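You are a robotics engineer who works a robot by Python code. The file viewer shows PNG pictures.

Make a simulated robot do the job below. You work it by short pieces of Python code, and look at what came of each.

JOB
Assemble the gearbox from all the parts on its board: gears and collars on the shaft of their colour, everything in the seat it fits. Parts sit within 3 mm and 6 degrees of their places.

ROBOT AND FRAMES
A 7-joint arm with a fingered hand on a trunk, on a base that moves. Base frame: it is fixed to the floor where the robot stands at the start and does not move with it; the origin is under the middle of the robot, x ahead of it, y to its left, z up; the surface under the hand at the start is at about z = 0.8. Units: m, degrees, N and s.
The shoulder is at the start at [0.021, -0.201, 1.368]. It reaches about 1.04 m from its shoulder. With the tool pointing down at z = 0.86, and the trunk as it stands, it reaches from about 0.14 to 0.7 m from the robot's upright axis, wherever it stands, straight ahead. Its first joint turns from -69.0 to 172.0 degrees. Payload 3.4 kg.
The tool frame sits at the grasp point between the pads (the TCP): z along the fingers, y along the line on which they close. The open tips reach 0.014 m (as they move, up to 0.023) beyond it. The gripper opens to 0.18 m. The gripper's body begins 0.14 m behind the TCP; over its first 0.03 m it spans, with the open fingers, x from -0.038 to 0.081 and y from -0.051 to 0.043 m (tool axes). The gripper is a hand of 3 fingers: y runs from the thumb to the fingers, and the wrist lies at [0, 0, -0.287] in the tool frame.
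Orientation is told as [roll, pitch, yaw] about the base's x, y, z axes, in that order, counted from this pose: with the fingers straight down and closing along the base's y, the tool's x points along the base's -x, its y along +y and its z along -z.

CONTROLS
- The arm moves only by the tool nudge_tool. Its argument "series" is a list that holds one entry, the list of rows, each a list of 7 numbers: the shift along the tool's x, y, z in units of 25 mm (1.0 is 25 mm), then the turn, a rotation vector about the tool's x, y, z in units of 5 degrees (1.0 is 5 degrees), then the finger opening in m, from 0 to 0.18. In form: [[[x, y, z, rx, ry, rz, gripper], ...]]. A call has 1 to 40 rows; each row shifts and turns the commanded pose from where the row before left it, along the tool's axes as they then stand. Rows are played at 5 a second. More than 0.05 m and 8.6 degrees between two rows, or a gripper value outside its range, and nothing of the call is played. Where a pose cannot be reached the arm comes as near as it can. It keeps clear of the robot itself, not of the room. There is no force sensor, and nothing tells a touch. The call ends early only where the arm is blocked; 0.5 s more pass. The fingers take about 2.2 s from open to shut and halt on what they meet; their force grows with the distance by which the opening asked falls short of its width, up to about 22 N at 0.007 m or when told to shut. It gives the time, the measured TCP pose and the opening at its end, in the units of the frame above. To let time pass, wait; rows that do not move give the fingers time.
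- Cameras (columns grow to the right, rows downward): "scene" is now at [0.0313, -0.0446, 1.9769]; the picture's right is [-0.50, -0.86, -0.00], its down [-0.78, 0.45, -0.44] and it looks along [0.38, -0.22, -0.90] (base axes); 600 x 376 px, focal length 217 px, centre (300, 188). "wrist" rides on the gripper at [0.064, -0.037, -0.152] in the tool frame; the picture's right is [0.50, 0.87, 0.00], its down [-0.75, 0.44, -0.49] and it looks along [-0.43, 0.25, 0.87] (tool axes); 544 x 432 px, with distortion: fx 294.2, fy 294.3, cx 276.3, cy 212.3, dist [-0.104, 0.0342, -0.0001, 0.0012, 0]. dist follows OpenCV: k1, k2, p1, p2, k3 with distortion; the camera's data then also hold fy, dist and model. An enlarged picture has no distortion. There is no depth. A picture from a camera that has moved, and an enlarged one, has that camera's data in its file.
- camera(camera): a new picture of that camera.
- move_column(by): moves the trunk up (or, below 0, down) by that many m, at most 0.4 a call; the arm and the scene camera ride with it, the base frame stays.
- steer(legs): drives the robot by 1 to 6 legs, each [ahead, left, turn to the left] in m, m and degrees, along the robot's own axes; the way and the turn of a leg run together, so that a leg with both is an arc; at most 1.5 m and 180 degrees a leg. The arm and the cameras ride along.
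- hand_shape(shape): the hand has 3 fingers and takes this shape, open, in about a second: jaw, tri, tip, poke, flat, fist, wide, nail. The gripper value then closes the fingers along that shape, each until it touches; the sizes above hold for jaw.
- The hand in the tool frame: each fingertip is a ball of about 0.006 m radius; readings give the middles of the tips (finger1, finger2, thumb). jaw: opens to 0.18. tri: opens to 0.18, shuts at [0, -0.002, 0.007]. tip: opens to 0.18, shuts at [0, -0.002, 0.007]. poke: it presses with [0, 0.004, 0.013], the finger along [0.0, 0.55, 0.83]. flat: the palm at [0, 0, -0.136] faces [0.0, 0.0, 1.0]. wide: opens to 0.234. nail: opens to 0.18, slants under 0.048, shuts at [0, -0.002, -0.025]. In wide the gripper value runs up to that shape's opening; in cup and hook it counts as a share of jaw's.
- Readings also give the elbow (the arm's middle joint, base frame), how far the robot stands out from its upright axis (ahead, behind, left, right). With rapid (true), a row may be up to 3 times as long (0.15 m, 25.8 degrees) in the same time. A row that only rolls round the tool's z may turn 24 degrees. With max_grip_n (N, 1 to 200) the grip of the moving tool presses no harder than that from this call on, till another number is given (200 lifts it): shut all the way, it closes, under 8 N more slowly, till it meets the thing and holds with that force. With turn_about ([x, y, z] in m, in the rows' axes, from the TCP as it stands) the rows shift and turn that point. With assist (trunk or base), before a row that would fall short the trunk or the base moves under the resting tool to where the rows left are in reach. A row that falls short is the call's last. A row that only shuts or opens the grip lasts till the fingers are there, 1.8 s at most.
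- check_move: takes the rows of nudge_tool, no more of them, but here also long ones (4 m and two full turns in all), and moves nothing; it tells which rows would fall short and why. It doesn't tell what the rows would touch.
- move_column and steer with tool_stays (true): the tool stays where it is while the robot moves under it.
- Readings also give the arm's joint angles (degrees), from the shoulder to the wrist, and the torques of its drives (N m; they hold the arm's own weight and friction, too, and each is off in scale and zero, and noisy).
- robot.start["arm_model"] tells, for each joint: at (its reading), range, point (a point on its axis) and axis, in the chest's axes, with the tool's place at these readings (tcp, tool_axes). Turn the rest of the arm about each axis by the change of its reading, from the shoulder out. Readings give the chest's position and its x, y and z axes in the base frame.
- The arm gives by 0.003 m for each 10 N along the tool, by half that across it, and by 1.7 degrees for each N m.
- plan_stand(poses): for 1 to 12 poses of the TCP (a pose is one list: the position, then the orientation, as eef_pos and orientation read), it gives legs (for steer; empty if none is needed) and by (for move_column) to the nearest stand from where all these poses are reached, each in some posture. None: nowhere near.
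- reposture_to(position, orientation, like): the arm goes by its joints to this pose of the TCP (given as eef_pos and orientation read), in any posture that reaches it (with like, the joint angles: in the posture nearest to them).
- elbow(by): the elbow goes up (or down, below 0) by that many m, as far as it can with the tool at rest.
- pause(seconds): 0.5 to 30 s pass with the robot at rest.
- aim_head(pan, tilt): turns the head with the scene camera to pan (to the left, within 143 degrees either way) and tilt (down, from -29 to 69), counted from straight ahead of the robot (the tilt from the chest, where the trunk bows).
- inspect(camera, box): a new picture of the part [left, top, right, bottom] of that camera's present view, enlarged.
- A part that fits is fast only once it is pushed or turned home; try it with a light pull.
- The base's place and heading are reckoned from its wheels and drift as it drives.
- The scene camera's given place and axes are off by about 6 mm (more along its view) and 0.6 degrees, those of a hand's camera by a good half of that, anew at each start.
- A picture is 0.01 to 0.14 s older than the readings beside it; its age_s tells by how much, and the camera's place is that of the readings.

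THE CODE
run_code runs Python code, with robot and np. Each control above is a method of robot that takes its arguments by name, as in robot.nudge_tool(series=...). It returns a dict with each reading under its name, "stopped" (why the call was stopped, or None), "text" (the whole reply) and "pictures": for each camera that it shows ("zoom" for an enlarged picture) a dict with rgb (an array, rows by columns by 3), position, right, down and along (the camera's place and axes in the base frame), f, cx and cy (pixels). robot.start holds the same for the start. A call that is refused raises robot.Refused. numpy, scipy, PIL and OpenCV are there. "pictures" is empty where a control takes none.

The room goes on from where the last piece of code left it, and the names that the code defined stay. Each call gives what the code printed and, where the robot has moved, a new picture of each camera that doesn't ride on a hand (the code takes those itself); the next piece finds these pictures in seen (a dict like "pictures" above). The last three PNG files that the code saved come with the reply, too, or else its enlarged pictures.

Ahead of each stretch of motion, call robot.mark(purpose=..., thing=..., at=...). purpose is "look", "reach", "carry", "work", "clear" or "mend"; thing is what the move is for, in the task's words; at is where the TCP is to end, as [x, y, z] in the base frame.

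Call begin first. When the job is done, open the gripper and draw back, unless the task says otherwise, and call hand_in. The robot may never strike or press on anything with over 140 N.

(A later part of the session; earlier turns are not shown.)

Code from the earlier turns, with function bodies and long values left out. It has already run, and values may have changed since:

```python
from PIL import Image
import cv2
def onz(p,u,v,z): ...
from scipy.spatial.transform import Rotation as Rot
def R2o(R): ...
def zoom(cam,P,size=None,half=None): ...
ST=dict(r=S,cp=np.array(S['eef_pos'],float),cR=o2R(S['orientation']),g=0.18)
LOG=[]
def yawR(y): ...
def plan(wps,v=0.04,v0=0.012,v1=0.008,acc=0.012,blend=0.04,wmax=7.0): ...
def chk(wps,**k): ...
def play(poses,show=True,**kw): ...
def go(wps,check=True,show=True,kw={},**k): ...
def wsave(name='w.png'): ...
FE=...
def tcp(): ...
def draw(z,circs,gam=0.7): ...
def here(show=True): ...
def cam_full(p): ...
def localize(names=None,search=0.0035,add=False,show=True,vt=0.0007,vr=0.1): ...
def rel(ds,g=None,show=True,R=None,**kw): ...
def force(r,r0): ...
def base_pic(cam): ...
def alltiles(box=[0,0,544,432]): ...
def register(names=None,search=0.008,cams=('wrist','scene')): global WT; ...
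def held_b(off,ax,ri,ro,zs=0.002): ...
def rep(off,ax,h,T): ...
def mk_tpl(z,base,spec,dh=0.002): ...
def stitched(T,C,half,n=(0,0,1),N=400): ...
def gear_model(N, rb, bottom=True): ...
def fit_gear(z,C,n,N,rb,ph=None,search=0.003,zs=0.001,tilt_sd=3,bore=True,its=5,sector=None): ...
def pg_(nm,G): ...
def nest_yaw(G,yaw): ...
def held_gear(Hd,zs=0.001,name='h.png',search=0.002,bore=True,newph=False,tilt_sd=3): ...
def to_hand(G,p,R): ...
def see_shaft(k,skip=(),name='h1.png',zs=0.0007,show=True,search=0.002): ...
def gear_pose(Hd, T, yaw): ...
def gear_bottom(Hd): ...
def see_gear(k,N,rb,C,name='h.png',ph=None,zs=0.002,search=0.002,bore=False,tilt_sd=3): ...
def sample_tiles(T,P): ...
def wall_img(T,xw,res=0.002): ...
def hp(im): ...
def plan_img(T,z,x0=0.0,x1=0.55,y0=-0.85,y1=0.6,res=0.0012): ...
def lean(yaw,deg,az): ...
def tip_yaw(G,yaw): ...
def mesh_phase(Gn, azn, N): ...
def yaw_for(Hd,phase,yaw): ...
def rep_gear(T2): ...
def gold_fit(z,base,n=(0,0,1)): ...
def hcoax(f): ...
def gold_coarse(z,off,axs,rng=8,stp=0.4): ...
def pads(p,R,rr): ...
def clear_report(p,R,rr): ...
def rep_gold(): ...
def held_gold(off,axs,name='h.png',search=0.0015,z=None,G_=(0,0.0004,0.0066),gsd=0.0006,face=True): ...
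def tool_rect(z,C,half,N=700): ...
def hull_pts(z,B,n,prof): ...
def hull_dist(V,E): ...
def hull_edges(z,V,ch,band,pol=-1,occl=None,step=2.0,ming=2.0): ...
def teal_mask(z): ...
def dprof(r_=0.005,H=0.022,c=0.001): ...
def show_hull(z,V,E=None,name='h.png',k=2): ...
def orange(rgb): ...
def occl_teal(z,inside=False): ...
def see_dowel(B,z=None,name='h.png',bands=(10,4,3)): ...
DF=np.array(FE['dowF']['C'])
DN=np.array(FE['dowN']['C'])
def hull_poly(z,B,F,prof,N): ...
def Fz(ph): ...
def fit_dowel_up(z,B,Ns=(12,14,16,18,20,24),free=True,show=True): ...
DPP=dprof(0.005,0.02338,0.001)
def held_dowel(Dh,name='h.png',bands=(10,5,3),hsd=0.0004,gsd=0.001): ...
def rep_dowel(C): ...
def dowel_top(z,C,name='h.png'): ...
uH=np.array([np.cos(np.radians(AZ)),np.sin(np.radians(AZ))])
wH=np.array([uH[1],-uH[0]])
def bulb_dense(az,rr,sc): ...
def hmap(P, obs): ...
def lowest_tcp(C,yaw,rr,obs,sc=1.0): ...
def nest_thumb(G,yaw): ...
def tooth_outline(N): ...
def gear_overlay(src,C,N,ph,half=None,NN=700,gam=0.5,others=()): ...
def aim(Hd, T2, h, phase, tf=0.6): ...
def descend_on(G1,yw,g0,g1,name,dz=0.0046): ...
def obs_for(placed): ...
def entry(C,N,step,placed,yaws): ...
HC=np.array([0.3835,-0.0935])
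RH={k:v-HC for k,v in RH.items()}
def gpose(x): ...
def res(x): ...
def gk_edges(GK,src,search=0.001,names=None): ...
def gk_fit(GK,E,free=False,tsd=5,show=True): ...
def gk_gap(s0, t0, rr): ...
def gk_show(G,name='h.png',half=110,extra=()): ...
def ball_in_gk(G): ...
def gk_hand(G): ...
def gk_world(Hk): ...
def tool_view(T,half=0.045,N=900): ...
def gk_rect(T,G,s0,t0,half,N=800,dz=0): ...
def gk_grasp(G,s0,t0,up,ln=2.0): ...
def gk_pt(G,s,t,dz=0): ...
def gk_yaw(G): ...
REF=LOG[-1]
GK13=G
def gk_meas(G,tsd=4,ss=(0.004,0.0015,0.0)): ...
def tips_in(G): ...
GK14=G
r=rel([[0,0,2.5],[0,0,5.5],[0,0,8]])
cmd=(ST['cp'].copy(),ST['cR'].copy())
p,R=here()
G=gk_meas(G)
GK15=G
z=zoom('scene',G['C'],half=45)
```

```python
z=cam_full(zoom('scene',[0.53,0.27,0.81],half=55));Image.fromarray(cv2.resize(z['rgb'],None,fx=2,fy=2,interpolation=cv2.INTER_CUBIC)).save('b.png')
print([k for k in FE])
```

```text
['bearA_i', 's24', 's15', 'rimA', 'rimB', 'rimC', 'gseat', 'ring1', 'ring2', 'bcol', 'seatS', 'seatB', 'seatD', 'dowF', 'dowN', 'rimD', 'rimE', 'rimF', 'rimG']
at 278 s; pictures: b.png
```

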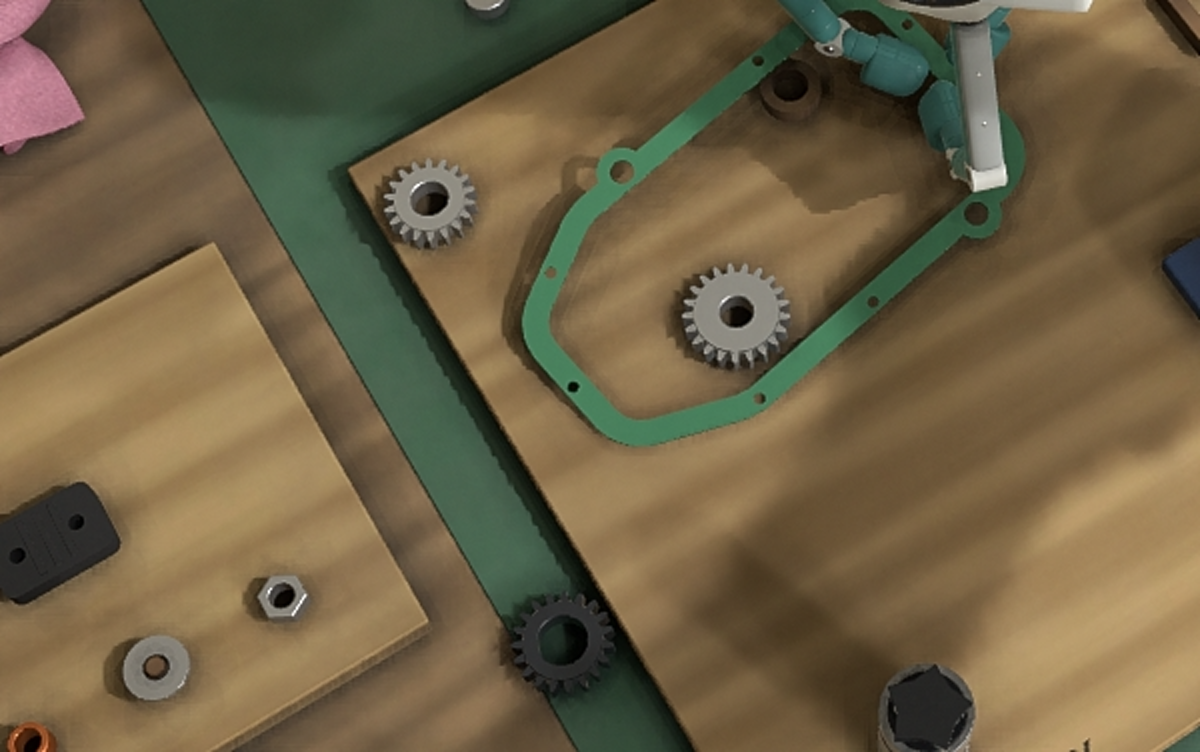

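```python
z=cam_full(zoom('scene',[0.53,0.27,0.81],half=55))
def st_(X,G=GK15):
    d=(X-G['C']);a=np.radians(gk_yaw(G));return np.round(np.array([-np.sin(a)*d[0]+np.cos(a)*d[1],np.cos(a)*d[0]+np.sin(a)*d[1]])*1000,1)
for nm,(u,v,h) in dict(corner=(348,170,.8115),edge1=(530,468,.8115),edge2=(692,748,.8115),mat1=(300,268,.7973),mat2=(470,565,.7973),tray1=(214,242,.808),tray2=(428,622,.808),ring=(791,85,.8205),g21=(736,312,.8237),g18=(429,198,.8237),b18=(562,640,.8093),hole=(573,386,.817)).items():
    X=onz(z,u/2,v/2,h);print(nm,np.round(X*1000,1),st_(X))
print(gk_yaw(GK15),{k:np.round([RH[k]@uH*1000,RH[k]@wH*1000],1) for k in RH})
print(FE['ring1'],FE['ring2'])
```

```text
corner [671.  322.8 811.5] [116.9 148.6]
edge1 [507.5 314.  811.5] [144.2 -12.9]
edge2 [371.9 309.8 811.5] [ 169.8 -146.1]
mat1 [645.3 360.6 797.3] [159.3 131.8]
mat2 [487.1 353.8 797.3] [187.5 -24. ]
tray1 [670.  388.2 808. ] [180.9 161.9]
tray2 [470.6 379.  808. ] [215.6 -34.6]
ring [606.7 134.2 820.5] [-53.1  44.5]
g21 [521.9 207.9 823.7] [ 37.5 -22.1]
g18 [634.7 298.3 823.7] [100.9 107.8]
b18 [436.6 335.  809.3] [180.2 -77.4]
hole [528.9 282.5 817. ] [108.7   1.1]
12.67596104432478 {'rimA': array([-107.8,   26.2]), 'rimB': array([-107.8,  -21.8]), 'rimC': array([-46.8,  57.2]), 'rimD': array([-10.7, -56.8]), 'rimE': array([ 53.2, -55.8]), 'rimF': array([1.081e+02, 1.000e-01]), 'rimG': array([83.1, 44.1]), 'dowF': array([31.2, 58.2]), 'dowN': array([-70.7, -57.8])}
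{'C': array([ 0.62904851, -0.29540906,  0.82233449]), 'r': np.float64(0.009066802580061154), 'ch': 'L', 'pol': 1, 'sd': array([7.21621980e-04, 4.89259925e-04, 1.36523825e-03, 4.43570902e-05])} {'C': array([ 0.63002886, -0.38702944,  0.82499852]), 'r': np.float64(0.006507835487646924), 'ch': 'L', 'pol': 1, 'sd': array([0.01162826, 0.00573369, 0.02      , 0.0002927 ])}
at 278 s; pictures: 4623_zoom.png
```

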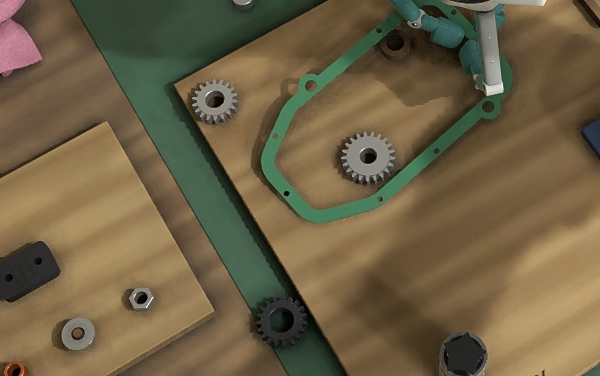

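```python
print(ST['cp'],R2o(ST['cR']))
P0=ST['cp'].copy();y0=R2o(ST['cR'])[2]
Hk=gk_pt(GK15,-106,0);print(Hk)
dS=np.array([0.5403,0.1438])-Hk[:2];print(dS)
PE=P0+[dS[0],dS[1],-0.007];yE=y0-9.7
robot.mark(purpose='carry',thing='gasket',at=[round(float(v),4) for v in PE])
Pm=P0+[dS[0]*0.5,dS[1]*0.5,-0.0055]
r=go([(P0+[dS[0]*0.15,dS[1]*0.15,-0.004],yawR(y0-9.7*0.15)),(Pm,yawR(y0-9.7*0.5))],v=0.009,v0=0.005,v1=0.006);print(force(LOG[-1],REF))
cmd=(ST['cp'].copy(),ST['cR'].copy())
p,R=here()
def gk_move(G,Hk,d,dyaw,dpitch=0,droll=0):
    a=np.radians(gk_yaw(G));w=np.array([np.cos(a),np.sin(a),0]);u=np.array([-np.sin(a),np.cos(a),0])
    Q=Rot.from_rotvec([0,0,np.radians(dyaw)]).as_matrix()@Rot.from_rotvec(w*np.radians(dpitch)+u*np.radians(droll)).as_matrix()
    return dict(G,C=Hk+np.array(d)+Q@(G['C']-Hk),F=Q@G['F'])
G=gk_move(GK15,Hk,Pm-P0,-4.85,0.8,2)
G=gk_meas(G,ss=(0.006,0.003,0.0015,0.0));tips_in(G);GK16=G;print(gk_yaw(G))
gk_show(G,'h.png',half=110)
z=zoom('scene',G['C'],half=45);Image.fromarray(cv2.resize(z['rgb'],None,fx=1.5,fy=1.5,interpolation=cv2.INTER_CUBIC)).save('b.png')
ST['cp'],ST['cR']=cmd
```

```text
[0.57378111 0.07756884 0.80905102] [ 0.12467795  0.02674126 13.06061556]
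[0.57487924 0.07301111 0.831746  ]
[-0.03457924  0.07078889]
t 279.8 pos [0.5564, 0.1149, 0.8033] ori [-0.1, -0.2, 8.3] w 0.0121 stopped None
  cmd-meas mm [ 0.1 -1.9  0.3] tips [[0.0085, 0.0044, -0.0263], [-0.0077, 0.0046, -0.026], [-0.0002, -0.0117, -0.0268]] q [88.6, 63.5, -90.7, 121.5, 82.5, -85.4, -39.6] elbow [0.2842, -0.133, 1.1226] tq [18.12, 1.69, 10.08, 0.91, -0.4, 0.08, -0.03]
[ 0.7 -0.1 -0.6]
tcp [556.86 111.57 803.23] [-0.1  -0.17  8.26]
gasket [540.38 212.42 827.01] rot [1.94 0.3  6.22] th/rs/rd [1.5  2.53 5.35] {'rimAt': 0.4, 'rimAb': 0.7, 'rimBt': 0.2, 'rimBb': 0.6, 'rimCt': 0.8, 'rimCb': 0.5, 'rimFt': 0.4, 'rimFb': 0.5, 'dowFt': 0.4, 'dowFb': 0.3, 'dowNt': 0.7, 'dowNb': 0.5}
tip s,t,z [-97.5  -8.1   5.8]
tip s,t,z [-97.5   8.1   5.6]
tip s,t,z [-113.7    0.3    6.9]
heights {'wide': np.float64(11.9), 'narrow': np.float64(19.1), 'nF': np.float64(16.8), 'nN': np.float64(17.0), 'wF': np.float64(12.5), 'wN': np.float64(12.7)}
9.056401777287931
at 280 s; pictures: scene, h.png, b.png
```

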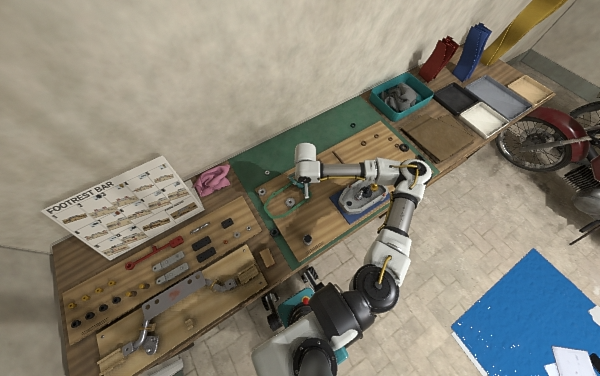

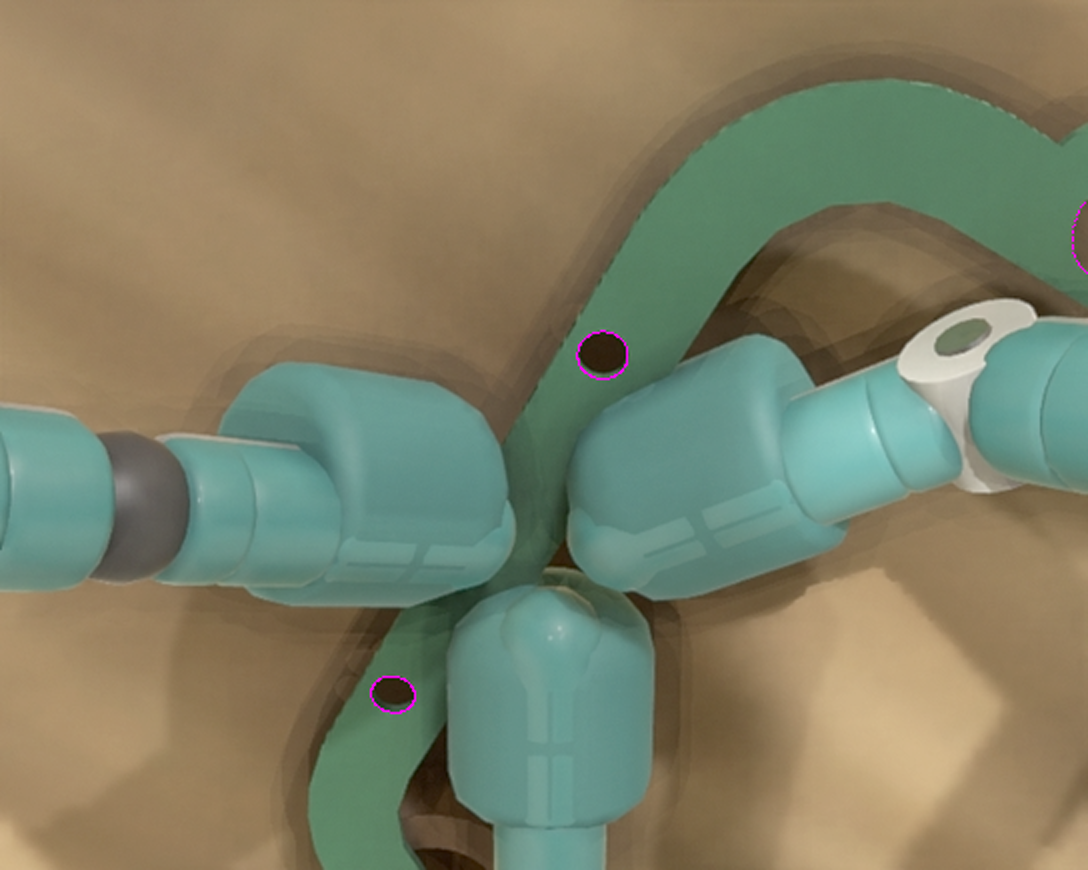

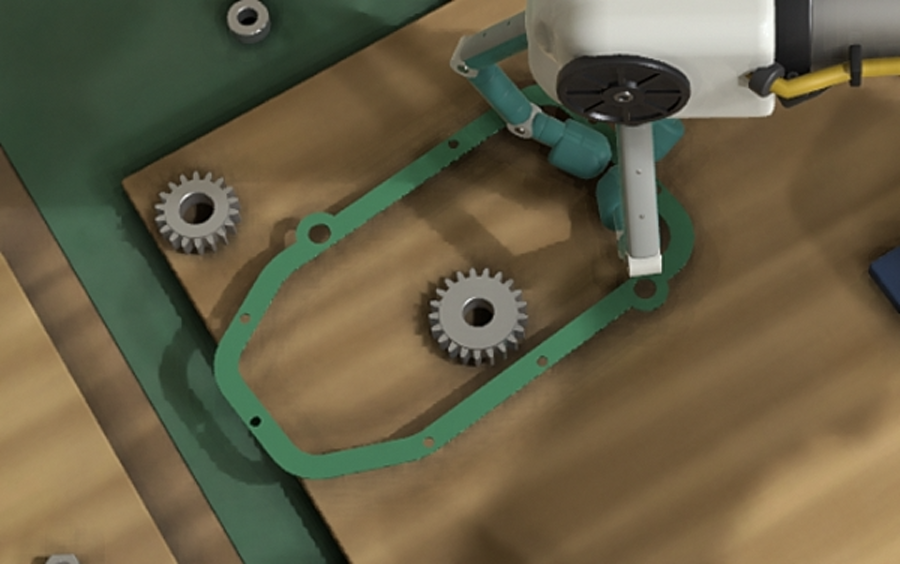

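```python
robot.mark(purpose='carry',thing='gasket',at=[0.389,-0.2,0.86])
p,R=tcp();ST['cp'],ST['cR']=p,R;HK=gk_hand(GK16);ST['cp'],ST['cR']=cmd
r=rel([[0,0,3],[0,0,9],[0,0,16],[0,0,22]]);print(force(LOG[-1],REF))
cmd=(ST['cp'].copy(),ST['cR'].copy())
p,R=here()
G=gk_meas(gk_world(HK),ss=(0.005,0.002,0.001,0.0));tips_in(G);GK17=G;print(gk_yaw(G));HK2=gk_hand(G)
print('in hand',np.round(HK['C']*1000,1),np.round(HK2['C']*1000,1),np.round(np.degrees(Rot.from_matrix(HK2['F']@HK['F'].T).as_rotvec()),2))
gk_show(G,'h.png',half=110)
z=zoom('scene',G['C'],half=45);Image.fromarray(cv2.resize(z['rgb'],None,fx=1.5,fy=1.5,interpolation=cv2.INTER_CUBIC)).save('b.png')
ST['cp'],ST['cR']=cmd
```

```text
t 281.2 pos [0.5556, 0.1153, 0.8256] ori [0.0, -0.2, 8.3] w 0.012 stopped None
  cmd-meas mm [ 0.9 -2.3 -0. ] tips [[0.0085, 0.0044, -0.0263], [-0.0077, 0.0046, -0.026], [-0.0002, -0.0117, -0.0268]] q [90.3, 63.6, -89.1, 122.0, 84.8, -87.6, -39.5] elbow [0.2794, -0.132, 1.135] tq [18.81, 1.7, 10.12, 0.68, -0.39, -0.01, -0.12]
[ 1.   0.  -1.5]
tcp [557.22 113.   823.62] [-0.07 -0.24  8.37]
gasket [539.88 213.6  848.13] rot [2.27 0.48 6.65] th/rs/rd [1.49 2.6  5.35] {'rimAt': 0.4, 'rimAb': 0.5, 'rimBt': 0.2, 'rimBb': 0.3, 'rimCt': 0.9, 'rimCb': 0.6, 'rimFt': 0.6, 'rimFb': 0.5, 'dowFt': 0.3, 'dowFb': 0.4, 'dowNt': 0.9, 'dowNb': 0.6}
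tip s,t,z [-97.3  -8.    5.6]
tip s,t,z [-97.5   8.2   5.5]
tip s,t,z [-113.6    0.4    6.9]
heights {'wide': np.float64(32.4), 'narrow': np.float64(40.9), 'nF': np.float64(38.0), 'nN': np.float64(38.5), 'wF': np.float64(33.0), 'wN': np.float64(33.4)}
9.481436786052342
in hand [  1.7 102.1 -24. ] [  2.4 102.  -24.6] [-0.31  0.2  -0.31]
at 281 s; pictures: scene, h.png, b.png
```

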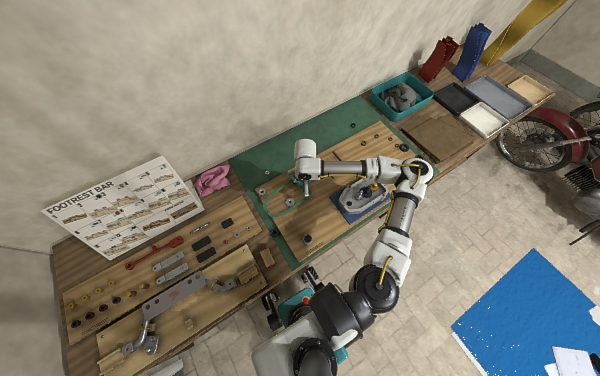

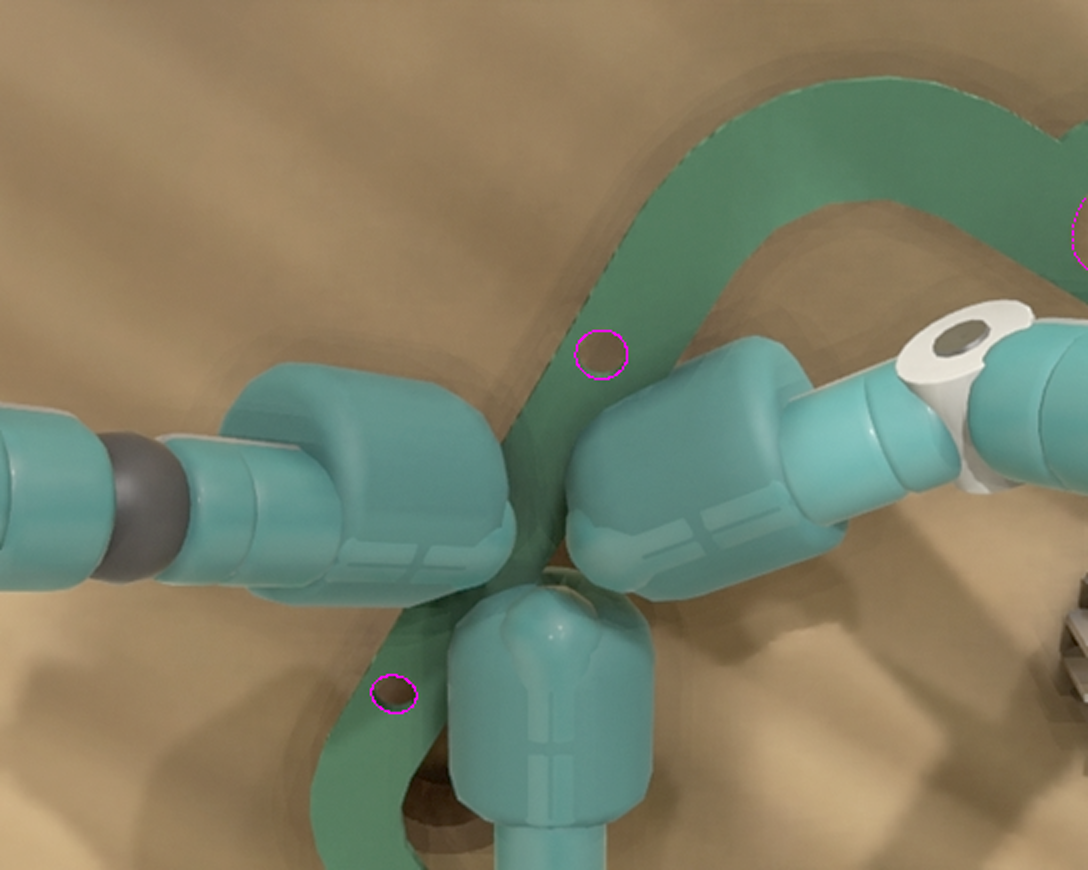

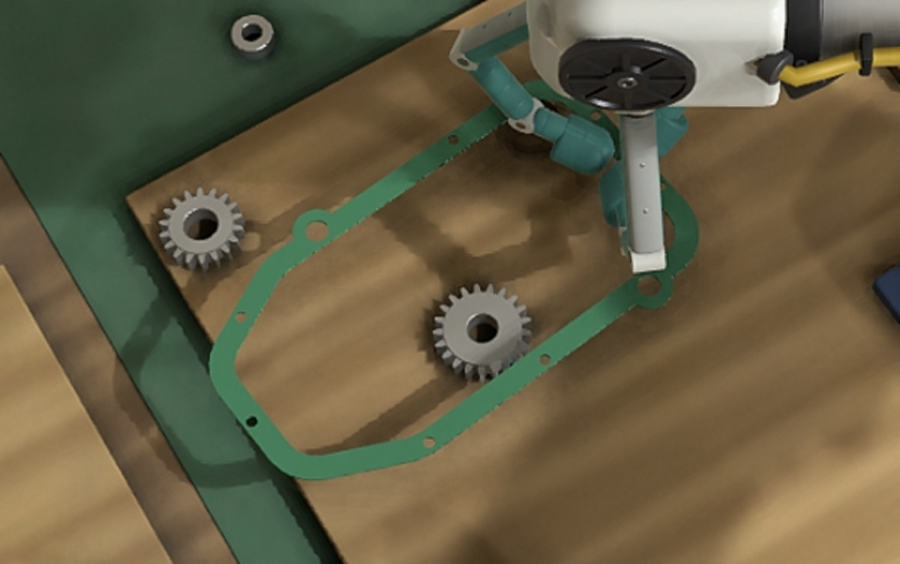

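```python
print(HC,uH,wH)
ZR=0.86156
def gk_target(Hk,h,d=(0,0),dyaw=0):
    F=Rot.from_rotvec([0,0,np.radians(dyaw)]).as_matrix();R=F@Hk['F'].T
    C=np.array([HC[0]+d[0]/1000,HC[1]+d[1]/1000,ZR+0.0015+h/1000]);return C-R@Hk['C'],R
pT,RT=gk_target(HK2,0);print(pT,R2o(RT))
p0=ST['cp']
wps=[(p0+[0,0,0.03],None),(np.array([p0[0]-0.02,p0[1]-0.03,pT[2]+0.075]),None),(pT+[0.0,0.0,0.075],RT),(pT+[0,0,0.03],RT),(pT,RT)]
print(chk(wps,v=0.025,v0=0.008,acc=0.005,blend=0.035,wmax=3))
print(len(plan(wps[:-1],v=0.025,v0=0.008,acc=0.005,blend=0.035,wmax=3)))
for k in RH: print(k,np.round((np.array(HC[:2])+RH[k]-FE[k]['C'][:2])*1000,2))
print(DF,DN)
```

```text
[ 0.3835 -0.0935] [-0.04954706  0.99877179] [0.99877179 0.04954706]
[ 0.38920872 -0.19632494  0.84267757] [-2.36721559 -0.5090707   1.74265356]
every row is in reach
21
rimA [0. 0.]
rimB [0. 0.]
rimC [0. 0.]
rimD [0. 0.]
rimE [0. 0.]
rimF [ 0. -0.]
rimG [ 0. -0.]
dowF [0. 0.]
dowN [0. 0.]
[ 0.44004726 -0.05950419  0.86156499] [ 0.32927104 -0.16698837  0.86156499]
at 281 s; pictures: scene
```

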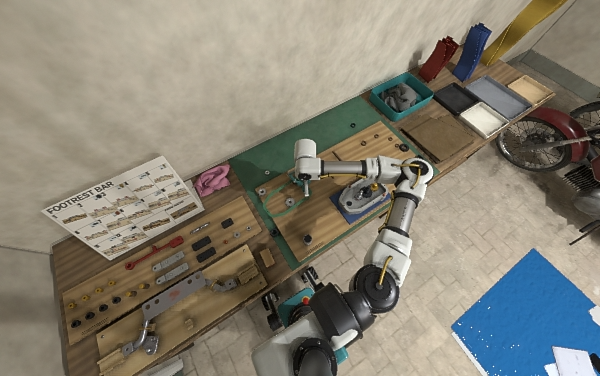

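```python
robot.mark(purpose='carry',thing='gasket',at=[round(float(v),4) for v in pT])
r=go(wps[:-1],v=0.025,v0=0.008,v1=0.006,acc=0.005,blend=0.035,wmax=3)
cmd=(ST['cp'].copy(),ST['cR'].copy())
p,R=localize(search=0.004)
G=gk_meas(gk_world(HK2),ss=(0.004,0.002,0.001,0.0));tips_in(G);GK18=G;HK3=gk_hand(G)
print('in hand',np.round(HK2['C']*1000,1),np.round(HK3['C']*1000,1),np.round(np.degrees(Rot.from_matrix(HK3['F']@HK2['F'].T).as_rotvec()),2))
def gk_rep(G):
    for k in ('dowF','dowN'):
        X=G['C']+G['F'][:,:2]@RH[k];print(k,'hole-dowel mm',np.round((X[:2]-FE[k]['C'][:2])*1000,2),'bottom above rim',round((X[2]-0.0015-ZR)*1000,2))
gk_rep(G);wsave('w.png')
z=zoom('scene',G['C'],half=45);Image.fromarray(cv2.resize(z['rgb'],None,fx=1.5,fy=1.5,interpolation=cv2.INTER_CUBIC)).save('b.png')
```

```text
t 285.9 pos [0.3889, -0.1956, 0.8745] ori [-2.8, -0.5, 2.3] w 0.012 stopped None
  cmd-meas mm [ 0.3 -0.7 -1.8] tips [[0.0085, 0.0044, -0.0263], [-0.0077, 0.0046, -0.026], [-0.0002, -0.0117, -0.0268]] q [96.2, 105.0, -88.2, 121.5, 87.8, -91.5, -75.6] elbow [0.015, -0.1843, 1.1543] tq [4.96, 0.91, 9.56, 0.33, -0.6, 0.13, -0.03]
localize: few features ['rimC']
loc {'rimC': 0.2} dv [0.1 0.4 0. ] [-0.02  0.01  0.  ] 
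 tcp [ 390.74 -196.53  873.07] [-2.69 -0.45  2.22]
gasket [384.1  -93.77 893.41] rot [-0.08  0.16  0.55] th/rs/rd [1.49 2.6  5.35] {'rimAt': 0.3, 'rimAb': 0.1, 'rimBt': 0.7, 'rimBb': 0.8, 'rimCt': 0.4, 'rimCb': 0.5, 'rimFt': 0.8, 'rimFb': 0.9, 'dowFt': 0.4, 'dowFb': 0.2, 'dowNt': 0.5, 'dowNb': 0.4}
tip s,t,z [-97.2  -8.1   5.5]
tip s,t,z [-97.3   8.1   5.4]
tip s,t,z [-113.4    0.3    6.8]
heights {'wide': np.float64(82.0), 'narrow': np.float64(81.8), 'nF': np.float64(81.7), 'nN': np.float64(82.0), 'wF': np.float64(81.9), 'wN': np.float64(82.2)}
in hand [  2.4 102.  -24.6] [  2.5 101.9 -25.2] [-0.25  0.1  -0.08]
dowF hole-dowel mm [0.27 0.27] bottom above rim 30.14
dowN hole-dowel mm [ 1.31 -0.79] bottom above rim 30.61
at 286 s; pictures: scene, w.png, b.png
```

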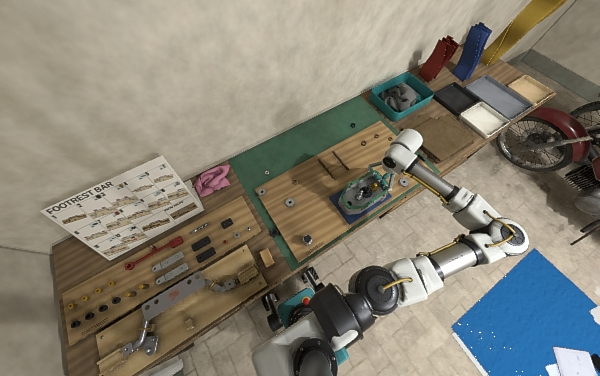

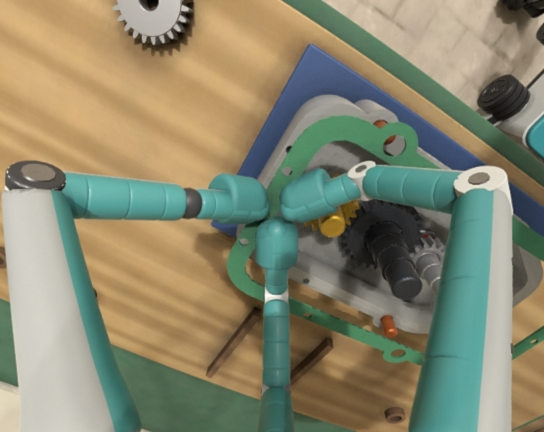

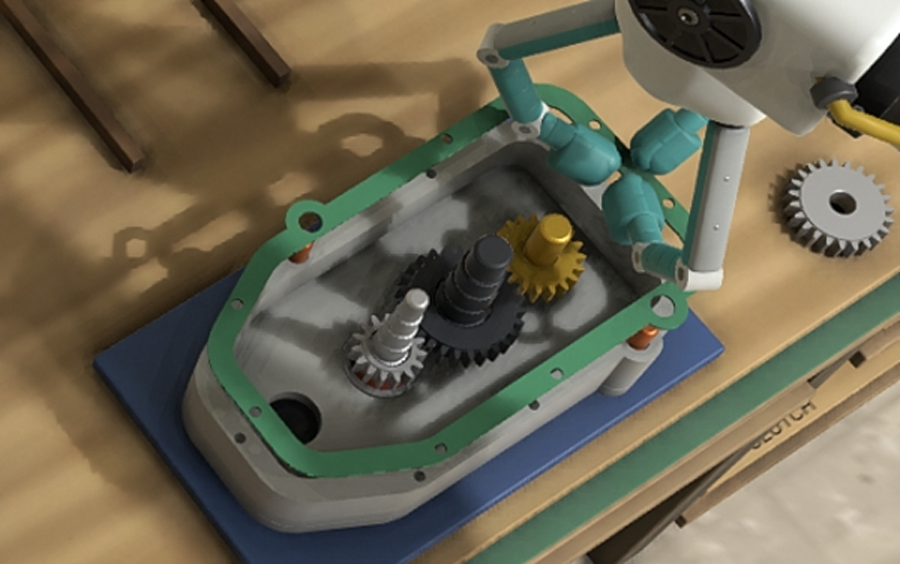

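```python
ims=[]
for k in ('dowF','dowN'):
    X=FE[k]['C']+[0,0,0.02];z=cam_full(zoom('wrist',X,size=0.022))
    ims.append(draw(z,[(FE[k]['C']+[0,0,0.0143],0.005,(0,0,1)),(G['C']+G['F'][:,:2]@RH[k],G['rd'],G['F'][:,2])]))
Image.fromarray(np.hstack(ims)).save('a.png')
```

```text
at 286 s; pictures: a.png
```

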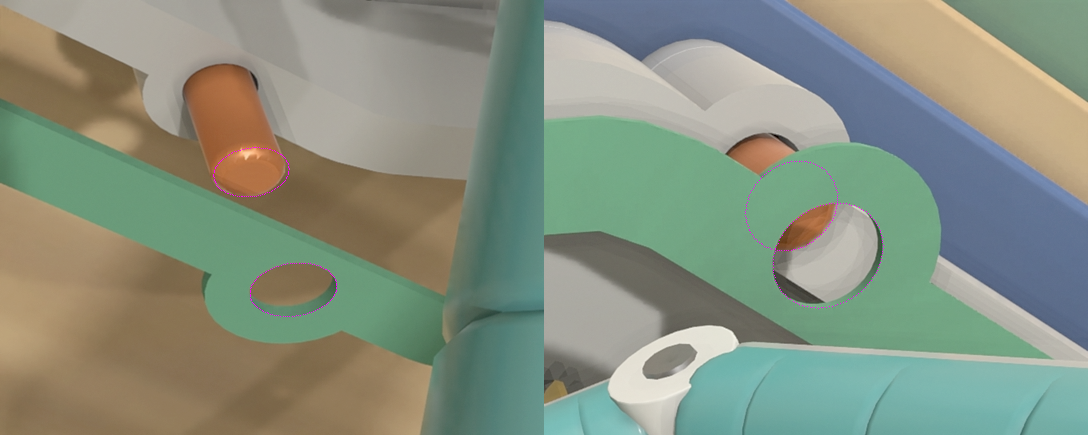

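```python
print(DPP)
p1,R1=gk_target(HK3,17.3)
r=go([(p1+[0,0,0.006],R1),(p1,R1)],v=0.006,v0=0.005,v1=0.003,blend=0.002)
cmd=(ST['cp'].copy(),ST['cR'].copy());REF=LOG[-1]
def gk_look(Hk,loc=True):
    if loc: p,R=localize(search=0.002)
    else: p,R=here()
    G=gk_meas(gk_world(Hk),ss=(0.002,0.001,0.0));gk_rep(G)
    ims=[]
    for k in ('dowF','dowN'):
        X=FE[k]['C']+[0,0,0.012];z=cam_full(zoom('wrist',X,size=0.016))
        ims.append(draw(z,[(FE[k]['C']+[0,0,0.0143],0.0042,(0,0,1)),(G['C']+G['F'][:,:2]@RH[k],G['rd'],G['F'][:,2])]))
    Image.fromarray(cv2.resize(np.hstack(ims),None,fx=1.4,fy=1.4,interpolation=cv2.INTER_CUBIC)).save('a.png');return G
G=gk_look(HK3);HK4=gk_hand(G)
```

```text
[(0.004, 0), (0.005, 0.001), (0.005, 0.02238), (0.004, 0.02338)]
t 287.1 pos [0.3875, -0.1949, 0.859] ori [-2.4, -0.7, 1.5] w 0.012 stopped None
  cmd-meas mm [ 1.7 -1.4  0.9] tips [[0.0085, 0.0044, -0.0263], [-0.0077, 0.0046, -0.026], [-0.0002, -0.0117, -0.0268]] q [95.2, 105.4, -89.4, 121.6, 87.1, -89.3, -74.9] elbow [0.0126, -0.1846, 1.1527] tq [4.73, 1.54, 9.7, -0.28, -0.58, 0.18, -0.09]
loc {'rimC': 0.2, 'rimF': 0.1} dv [-1.1 -0.1 -0.2] [ 0.   -0.03  0.  ] 
 tcp [ 389.13 -196.27  860.2 ] [-2.48 -0.57  1.46]
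gasket [383.81 -93.52 880.94] rot [ 0.16  0.06 -0.2 ] th/rs/rd [1.49 2.6  5.36] {'rimAt': 0.7, 'rimAb': 0.7, 'rimBt': 0.8, 'rimBb': 0.9, 'rimCt': 0.5, 'rimCb': 0.5, 'rimFt': 0.8, 'rimFb': 0.9, 'dowFt': 0.7, 'dowFb': 0.4, 'dowNt': 0.5, 'dowNb': 0.4}
dowF hole-dowel mm [ 0.43 -0.22] bottom above rim 17.91
dowN hole-dowel mm [0.06 0.17] bottom above rim 17.72
at 287 s; pictures: scene, a.png
```

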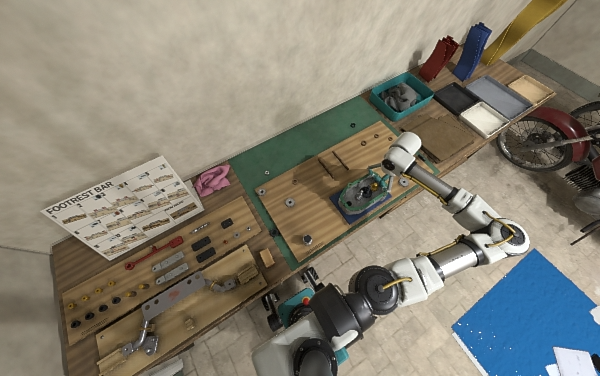

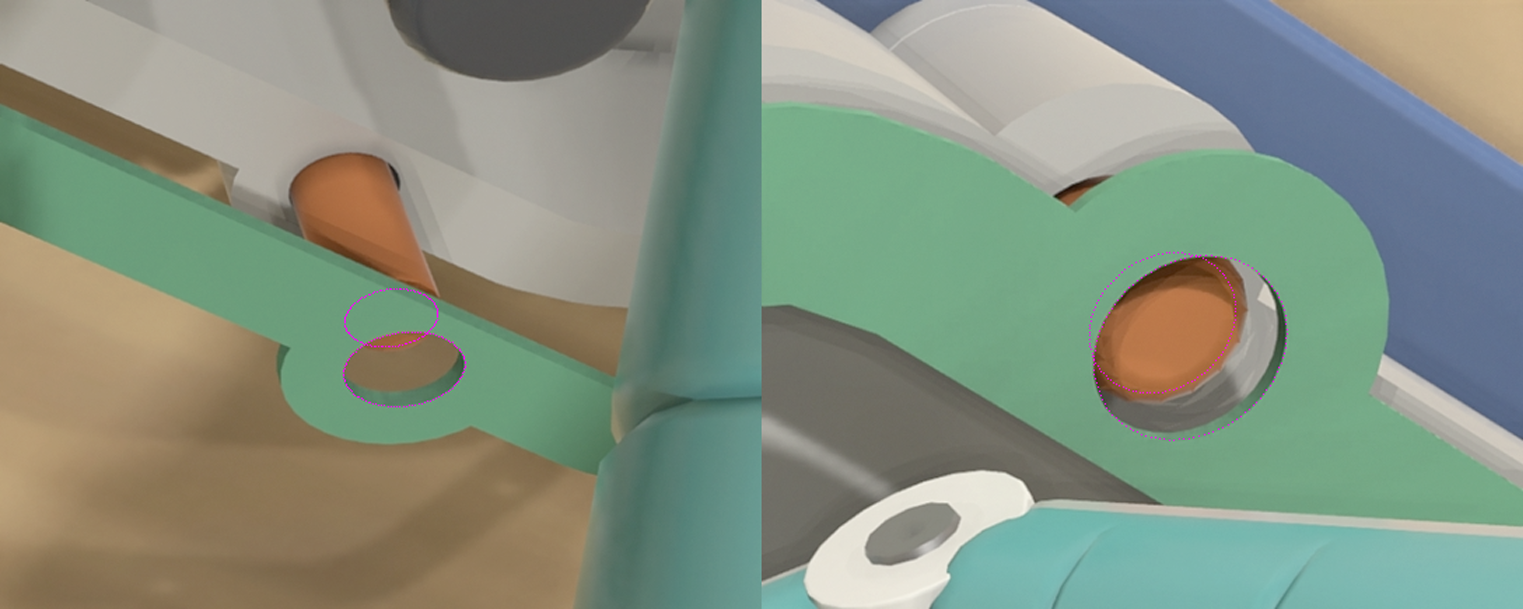

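```python
p1,R1=gk_target(HK4,10.5,d=(0.1,0))
r=go([(p1+[0,0,0.0048],R1),(p1,R1)],v=0.0025,v0=0.0025,v1=0.002,blend=0.001);print(force(LOG[-1],REF))
cmd=(ST['cp'].copy(),ST['cR'].copy())
G=gk_look(HK4);HK5=gk_hand(G)
print('in hand',np.round(HK4['C']*1000,1),np.round(HK5['C']*1000,1),np.round(np.degrees(Rot.from_matrix(HK5['F']@HK4['F'].T).as_rotvec()),2))
```

```text
t 288.5 pos [0.3876, -0.1965, 0.8525] ori [-2.7, -1.1, 1.5] w 0.0118 stopped None
  cmd-meas mm [1.7 0.2 0.6] tips [[0.008, 0.0059, -0.0271], [-0.0077, 0.0046, -0.026], [-0.0002, -0.0117, -0.0268]] q [94.5, 105.5, -90.2, 121.8, 86.1, -87.7, -74.7] elbow [0.011, -0.1831, 1.1561] tq [4.66, 1.89, 9.52, 0.55, -0.63, 0.17, -0.04]
[ 0.1  0.  -0.1]
loc {'rimC': 0.2, 'rimF': 0.1} dv [-0.5  1.6  0.3] [-0.06 -0.09 -0.04] 
 tcp [ 389.85 -196.81  852.3 ] [-2.67 -0.95  1.5 ]
gasket [384.64 -94.37 879.27] rot [ 3.36  2.02 -0.26] th/rs/rd [1.49 2.6  5.36] {'rimAt': 1.1, 'rimAb': 0.5, 'rimBt': 0.9, 'rimBb': 1.4, 'rimCt': 0.7, 'rimCb': 0.5, 'dowFt': 0.8, 'dowFb': 0.6, 'dowNt': 0.4, 'dowNb': 0.7}
dowF hole-dowel mm [ 1.3  -1.13] bottom above rim 16.2
dowN hole-dowel mm [ 0.76 -0.56] bottom above rim 13.82
in hand [  2.5 101.9 -25.2] [  2.1 101.2 -31.7] [-3.44  2.26  0.04]
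at 288 s; pictures: scene, a.png
```

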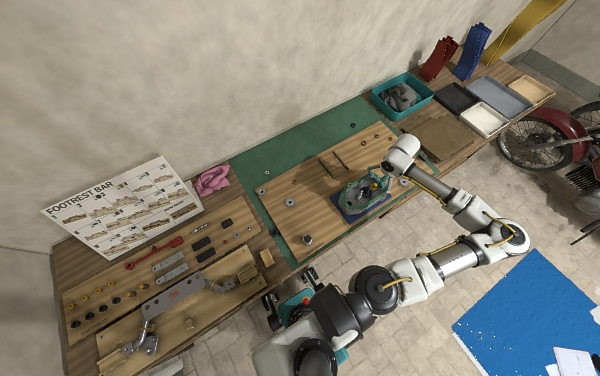

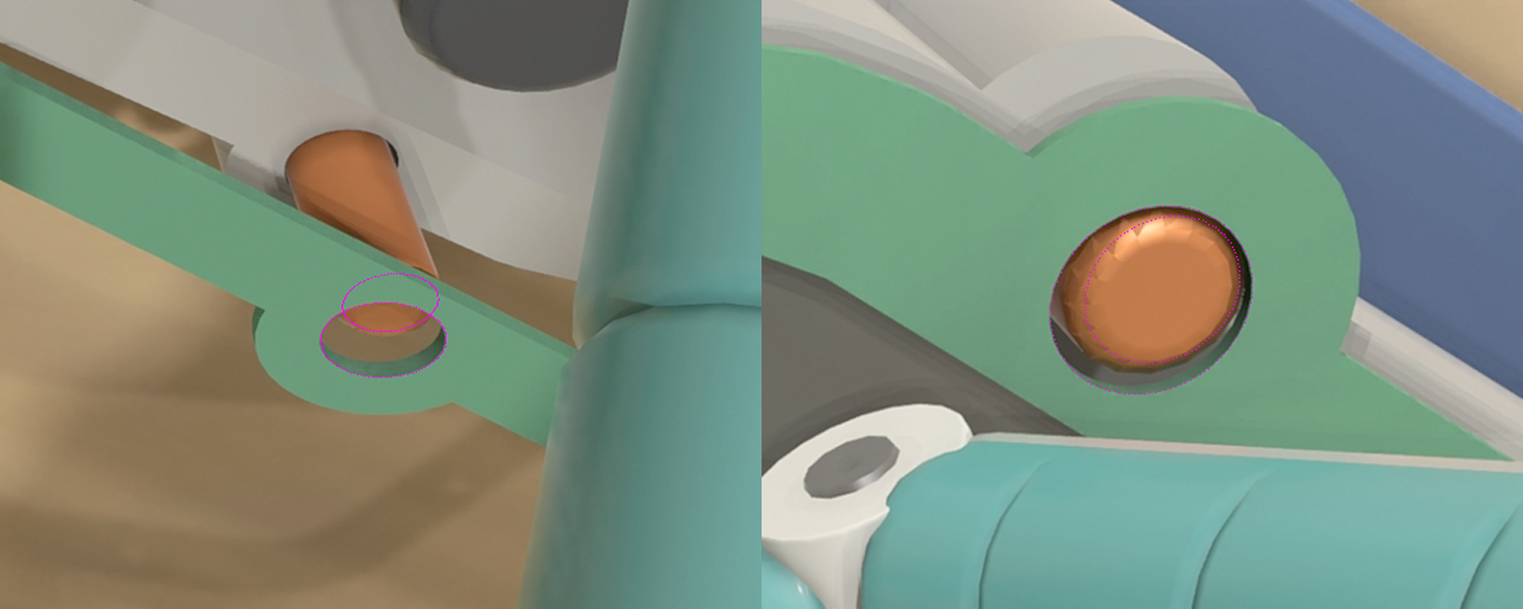

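```python
def gk_corr(G,dz=0,gain=1.0):
    A=np.array([(G['C']+G['F'][:,:2]@RH[k])[:2] for k in('dowF','dowN')]);B=np.array([FE[k]['C'][:2] for k in('dowF','dowN')])
    da,db=A[0]-A[1],B[0]-B[1];a=(np.arctan2(db[1],db[0])-np.arctan2(da[1],da[0]))*gain;Q=Rot.from_rotvec([0,0,a]).as_matrix()
    c=np.array([*A.mean(0),0]);d=np.array([*(B.mean(0)-A.mean(0))*gain,dz/1000])
    return c+d+Q@(ST['cp']-c),Q@ST['cR']
p1,R1=gk_corr(G,dz=0.7);print(np.round((p1-ST['cp'])*1000,2),R2o(R1))
r=play([(p1,R1,0.0)]);print(force(LOG[-1],REF))
cmd=(ST['cp'].copy(),ST['cR'].copy())
p,R=localize(search=0.002)
G=gk_meas(gk_world(HK5),ss=(0.005,0.003,0.001,0.0));HK6=gk_hand(G)
G=gk_look(HK6);HK6=gk_hand(G)
print('in hand',np.round(HK4['C']*1000,1),np.round(HK6['C']*1000,1),np.round(np.degrees(Rot.from_matrix(HK6['F']@HK4['F'].T).as_rotvec()),2))
```

```text
[-0.61  0.87  0.7 ] [-2.66552134 -0.95252523  1.7939891 ]
t 289.0 pos [0.3878, -0.1945, 0.8534] ori [-2.6, -0.9, 1.9] w 0.0118 stopped None
  cmd-meas mm [ 1.4 -1.4 -0.4] tips [[0.008, 0.0059, -0.0271], [-0.0077, 0.0046, -0.026], [-0.0002, -0.0117, -0.0268]] q [94.5, 105.5, -90.2, 121.9, 86.2, -87.7, -75.0] elbow [0.0125, -0.1805, 1.1535] tq [4.97, 1.73, 10.14, 0.48, -0.44, -0.02, -0.06]
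[ 1.  -0.9 -2.2]
localize: few features ['rimF']
loc {'rimF': 0.1} dv [-0.8  0.6  0.4] [-0.03 -0.07  0.06] 
 tcp [ 389.29 -196.4   852.35] [-2.58 -0.93  1.81]
gasket [383.53 -93.98 878.93] rot [3.17 1.72 0.04] th/rs/rd [1.49 2.6  5.36] {'rimAt': 1.0, 'rimAb': 0.6, 'rimBt': 0.9, 'rimBb': 1.4, 'rimCt': 0.6, 'rimCb': 0.6, 'dowFt': 0.8, 'dowFb': 0.6, 'dowNt': 0.3, 'dowNb': 0.7}
localize: few features ['rimF']
loc {'rimF': 0.1} dv [-0.8  0.6  0.4] [-0.03 -0.07  0.06] 
 tcp [ 389.29 -196.4   852.35] [-2.58 -0.93  1.81]
gasket [383.53 -93.98 878.9 ] rot [3.17 1.69 0.04] th/rs/rd [1.49 2.6  5.36] {'rimAt': 1.0, 'rimAb': 0.6, 'rimBt': 1.0, 'rimBb': 1.2, 'rimCt': 0.6, 'rimCb': 0.6, 'dowFt': 0.8, 'dowFb': 0.6, 'dowNt': 0.3, 'dowNb': 0.7}
dowF hole-dowel mm [ 0.01 -0.45] bottom above rim 16.06
dowN hole-dowel mm [ 0.04 -0.45] bottom above rim 13.37
in hand [  2.5 101.9 -25.2] [  2.1 101.3 -31.2] [-3.15  1.9   0.06]
at 289 s; pictures: scene, a.png
```

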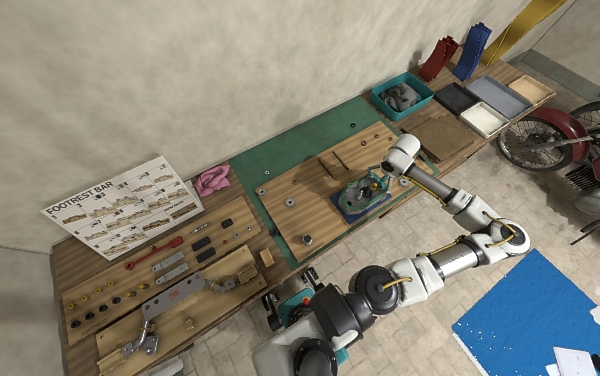

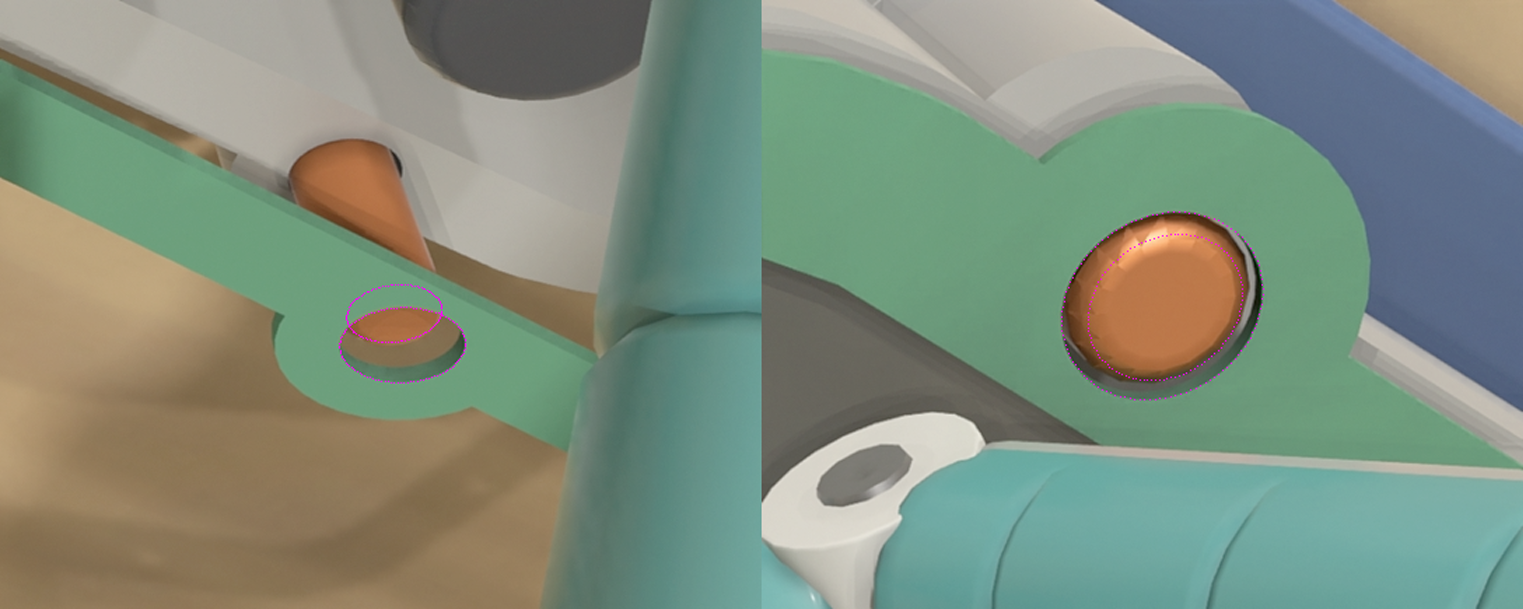

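```python
ST['cp'],ST['cR']=p,R
r=rel([[-0.1,0.15,-1.6],[-0.2,0.3,-3.4]]);print(force(LOG[-1],REF))
cmd=(ST['cp'].copy(),ST['cR'].copy())
p,R=localize(search=0.002)
G=gk_meas(gk_world(HK6),ss=(0.005,0.003,0.001,0.0));HK7=gk_hand(G)
G=gk_look(HK7);HK7=gk_hand(G)
print('in hand',np.round(HK6['C']*1000,1),np.round(HK7['C']*1000,1),np.round(np.degrees(Rot.from_matrix(HK7['F']@HK6['F'].T).as_rotvec()),2))
```

```text
t 289.7 pos [0.3861, -0.1948, 0.8497] ori [-2.7, -1.0, 1.9] w 0.0118 stopped None
  cmd-meas mm [ 3.  -1.3 -0.7] tips [[0.008, 0.0059, -0.0271], [-0.0077, 0.0046, -0.026], [-0.0002, -0.0117, -0.0268]] q [94.2, 105.7, -90.4, 122.0, 86.0, -87.3, -75.2] elbow [0.0092, -0.1828, 1.1532] tq [4.77, 1.97, 9.48, 0.44, -0.55, 0.14, -0.01]
[ 0.2 -0.2 -0.2]
loc {'rimB': 1.6, 'rimF': 0.2} dv [-1.  -2.1 -0.9] [-0.04  0.06  0.7 ] 
 tcp [ 386.1  -198.08  849.91] [-2.27 -0.69  1.45]
gasket [381.37 -95.82 877.93] rot [ 3.91  2.   -0.47] th/rs/rd [1.49 2.59 5.38] {'rimAt': 0.9, 'rimAb': 0.7, 'rimBt': 1.1, 'rimBb': 1.2, 'rimCt': 0.4, 'rimCb': 0.9, 'dowFt': 1.1, 'dowFb': 0.5, 'dowNt': 1.3, 'dowNb': 7.1}
loc {'rimB': 1.5, 'rimF': 0.1} dv [-1.  -2.1 -0.9] [-0.03  0.05  0.7 ] 
 tcp [ 386.1  -198.1   849.93] [-2.28 -0.69  1.45]
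gasket [381.36 -95.84 877.94] rot [ 3.9   1.99 -0.47] th/rs/rd [1.49 2.59 5.38] {'rimAt': 1.0, 'rimAb': 0.6, 'rimBt': 1.1, 'rimBb': 1.3, 'rimCt': 0.4, 'rimCb': 0.9, 'dowFt': 1.1, 'dowFb': 0.4, 'dowNt': 1.2, 'dowNb': 7.1}
dowF hole-dowel mm [-1.86 -2.81] bottom above rim 15.21
dowN hole-dowel mm [-2.79 -1.79] bottom above rim 11.78
in hand [  2.1 101.3 -31.2] [  1.8 101.2 -32.1] [-0.43  0.06  0.16]
at 290 s; pictures: scene, a.png
```

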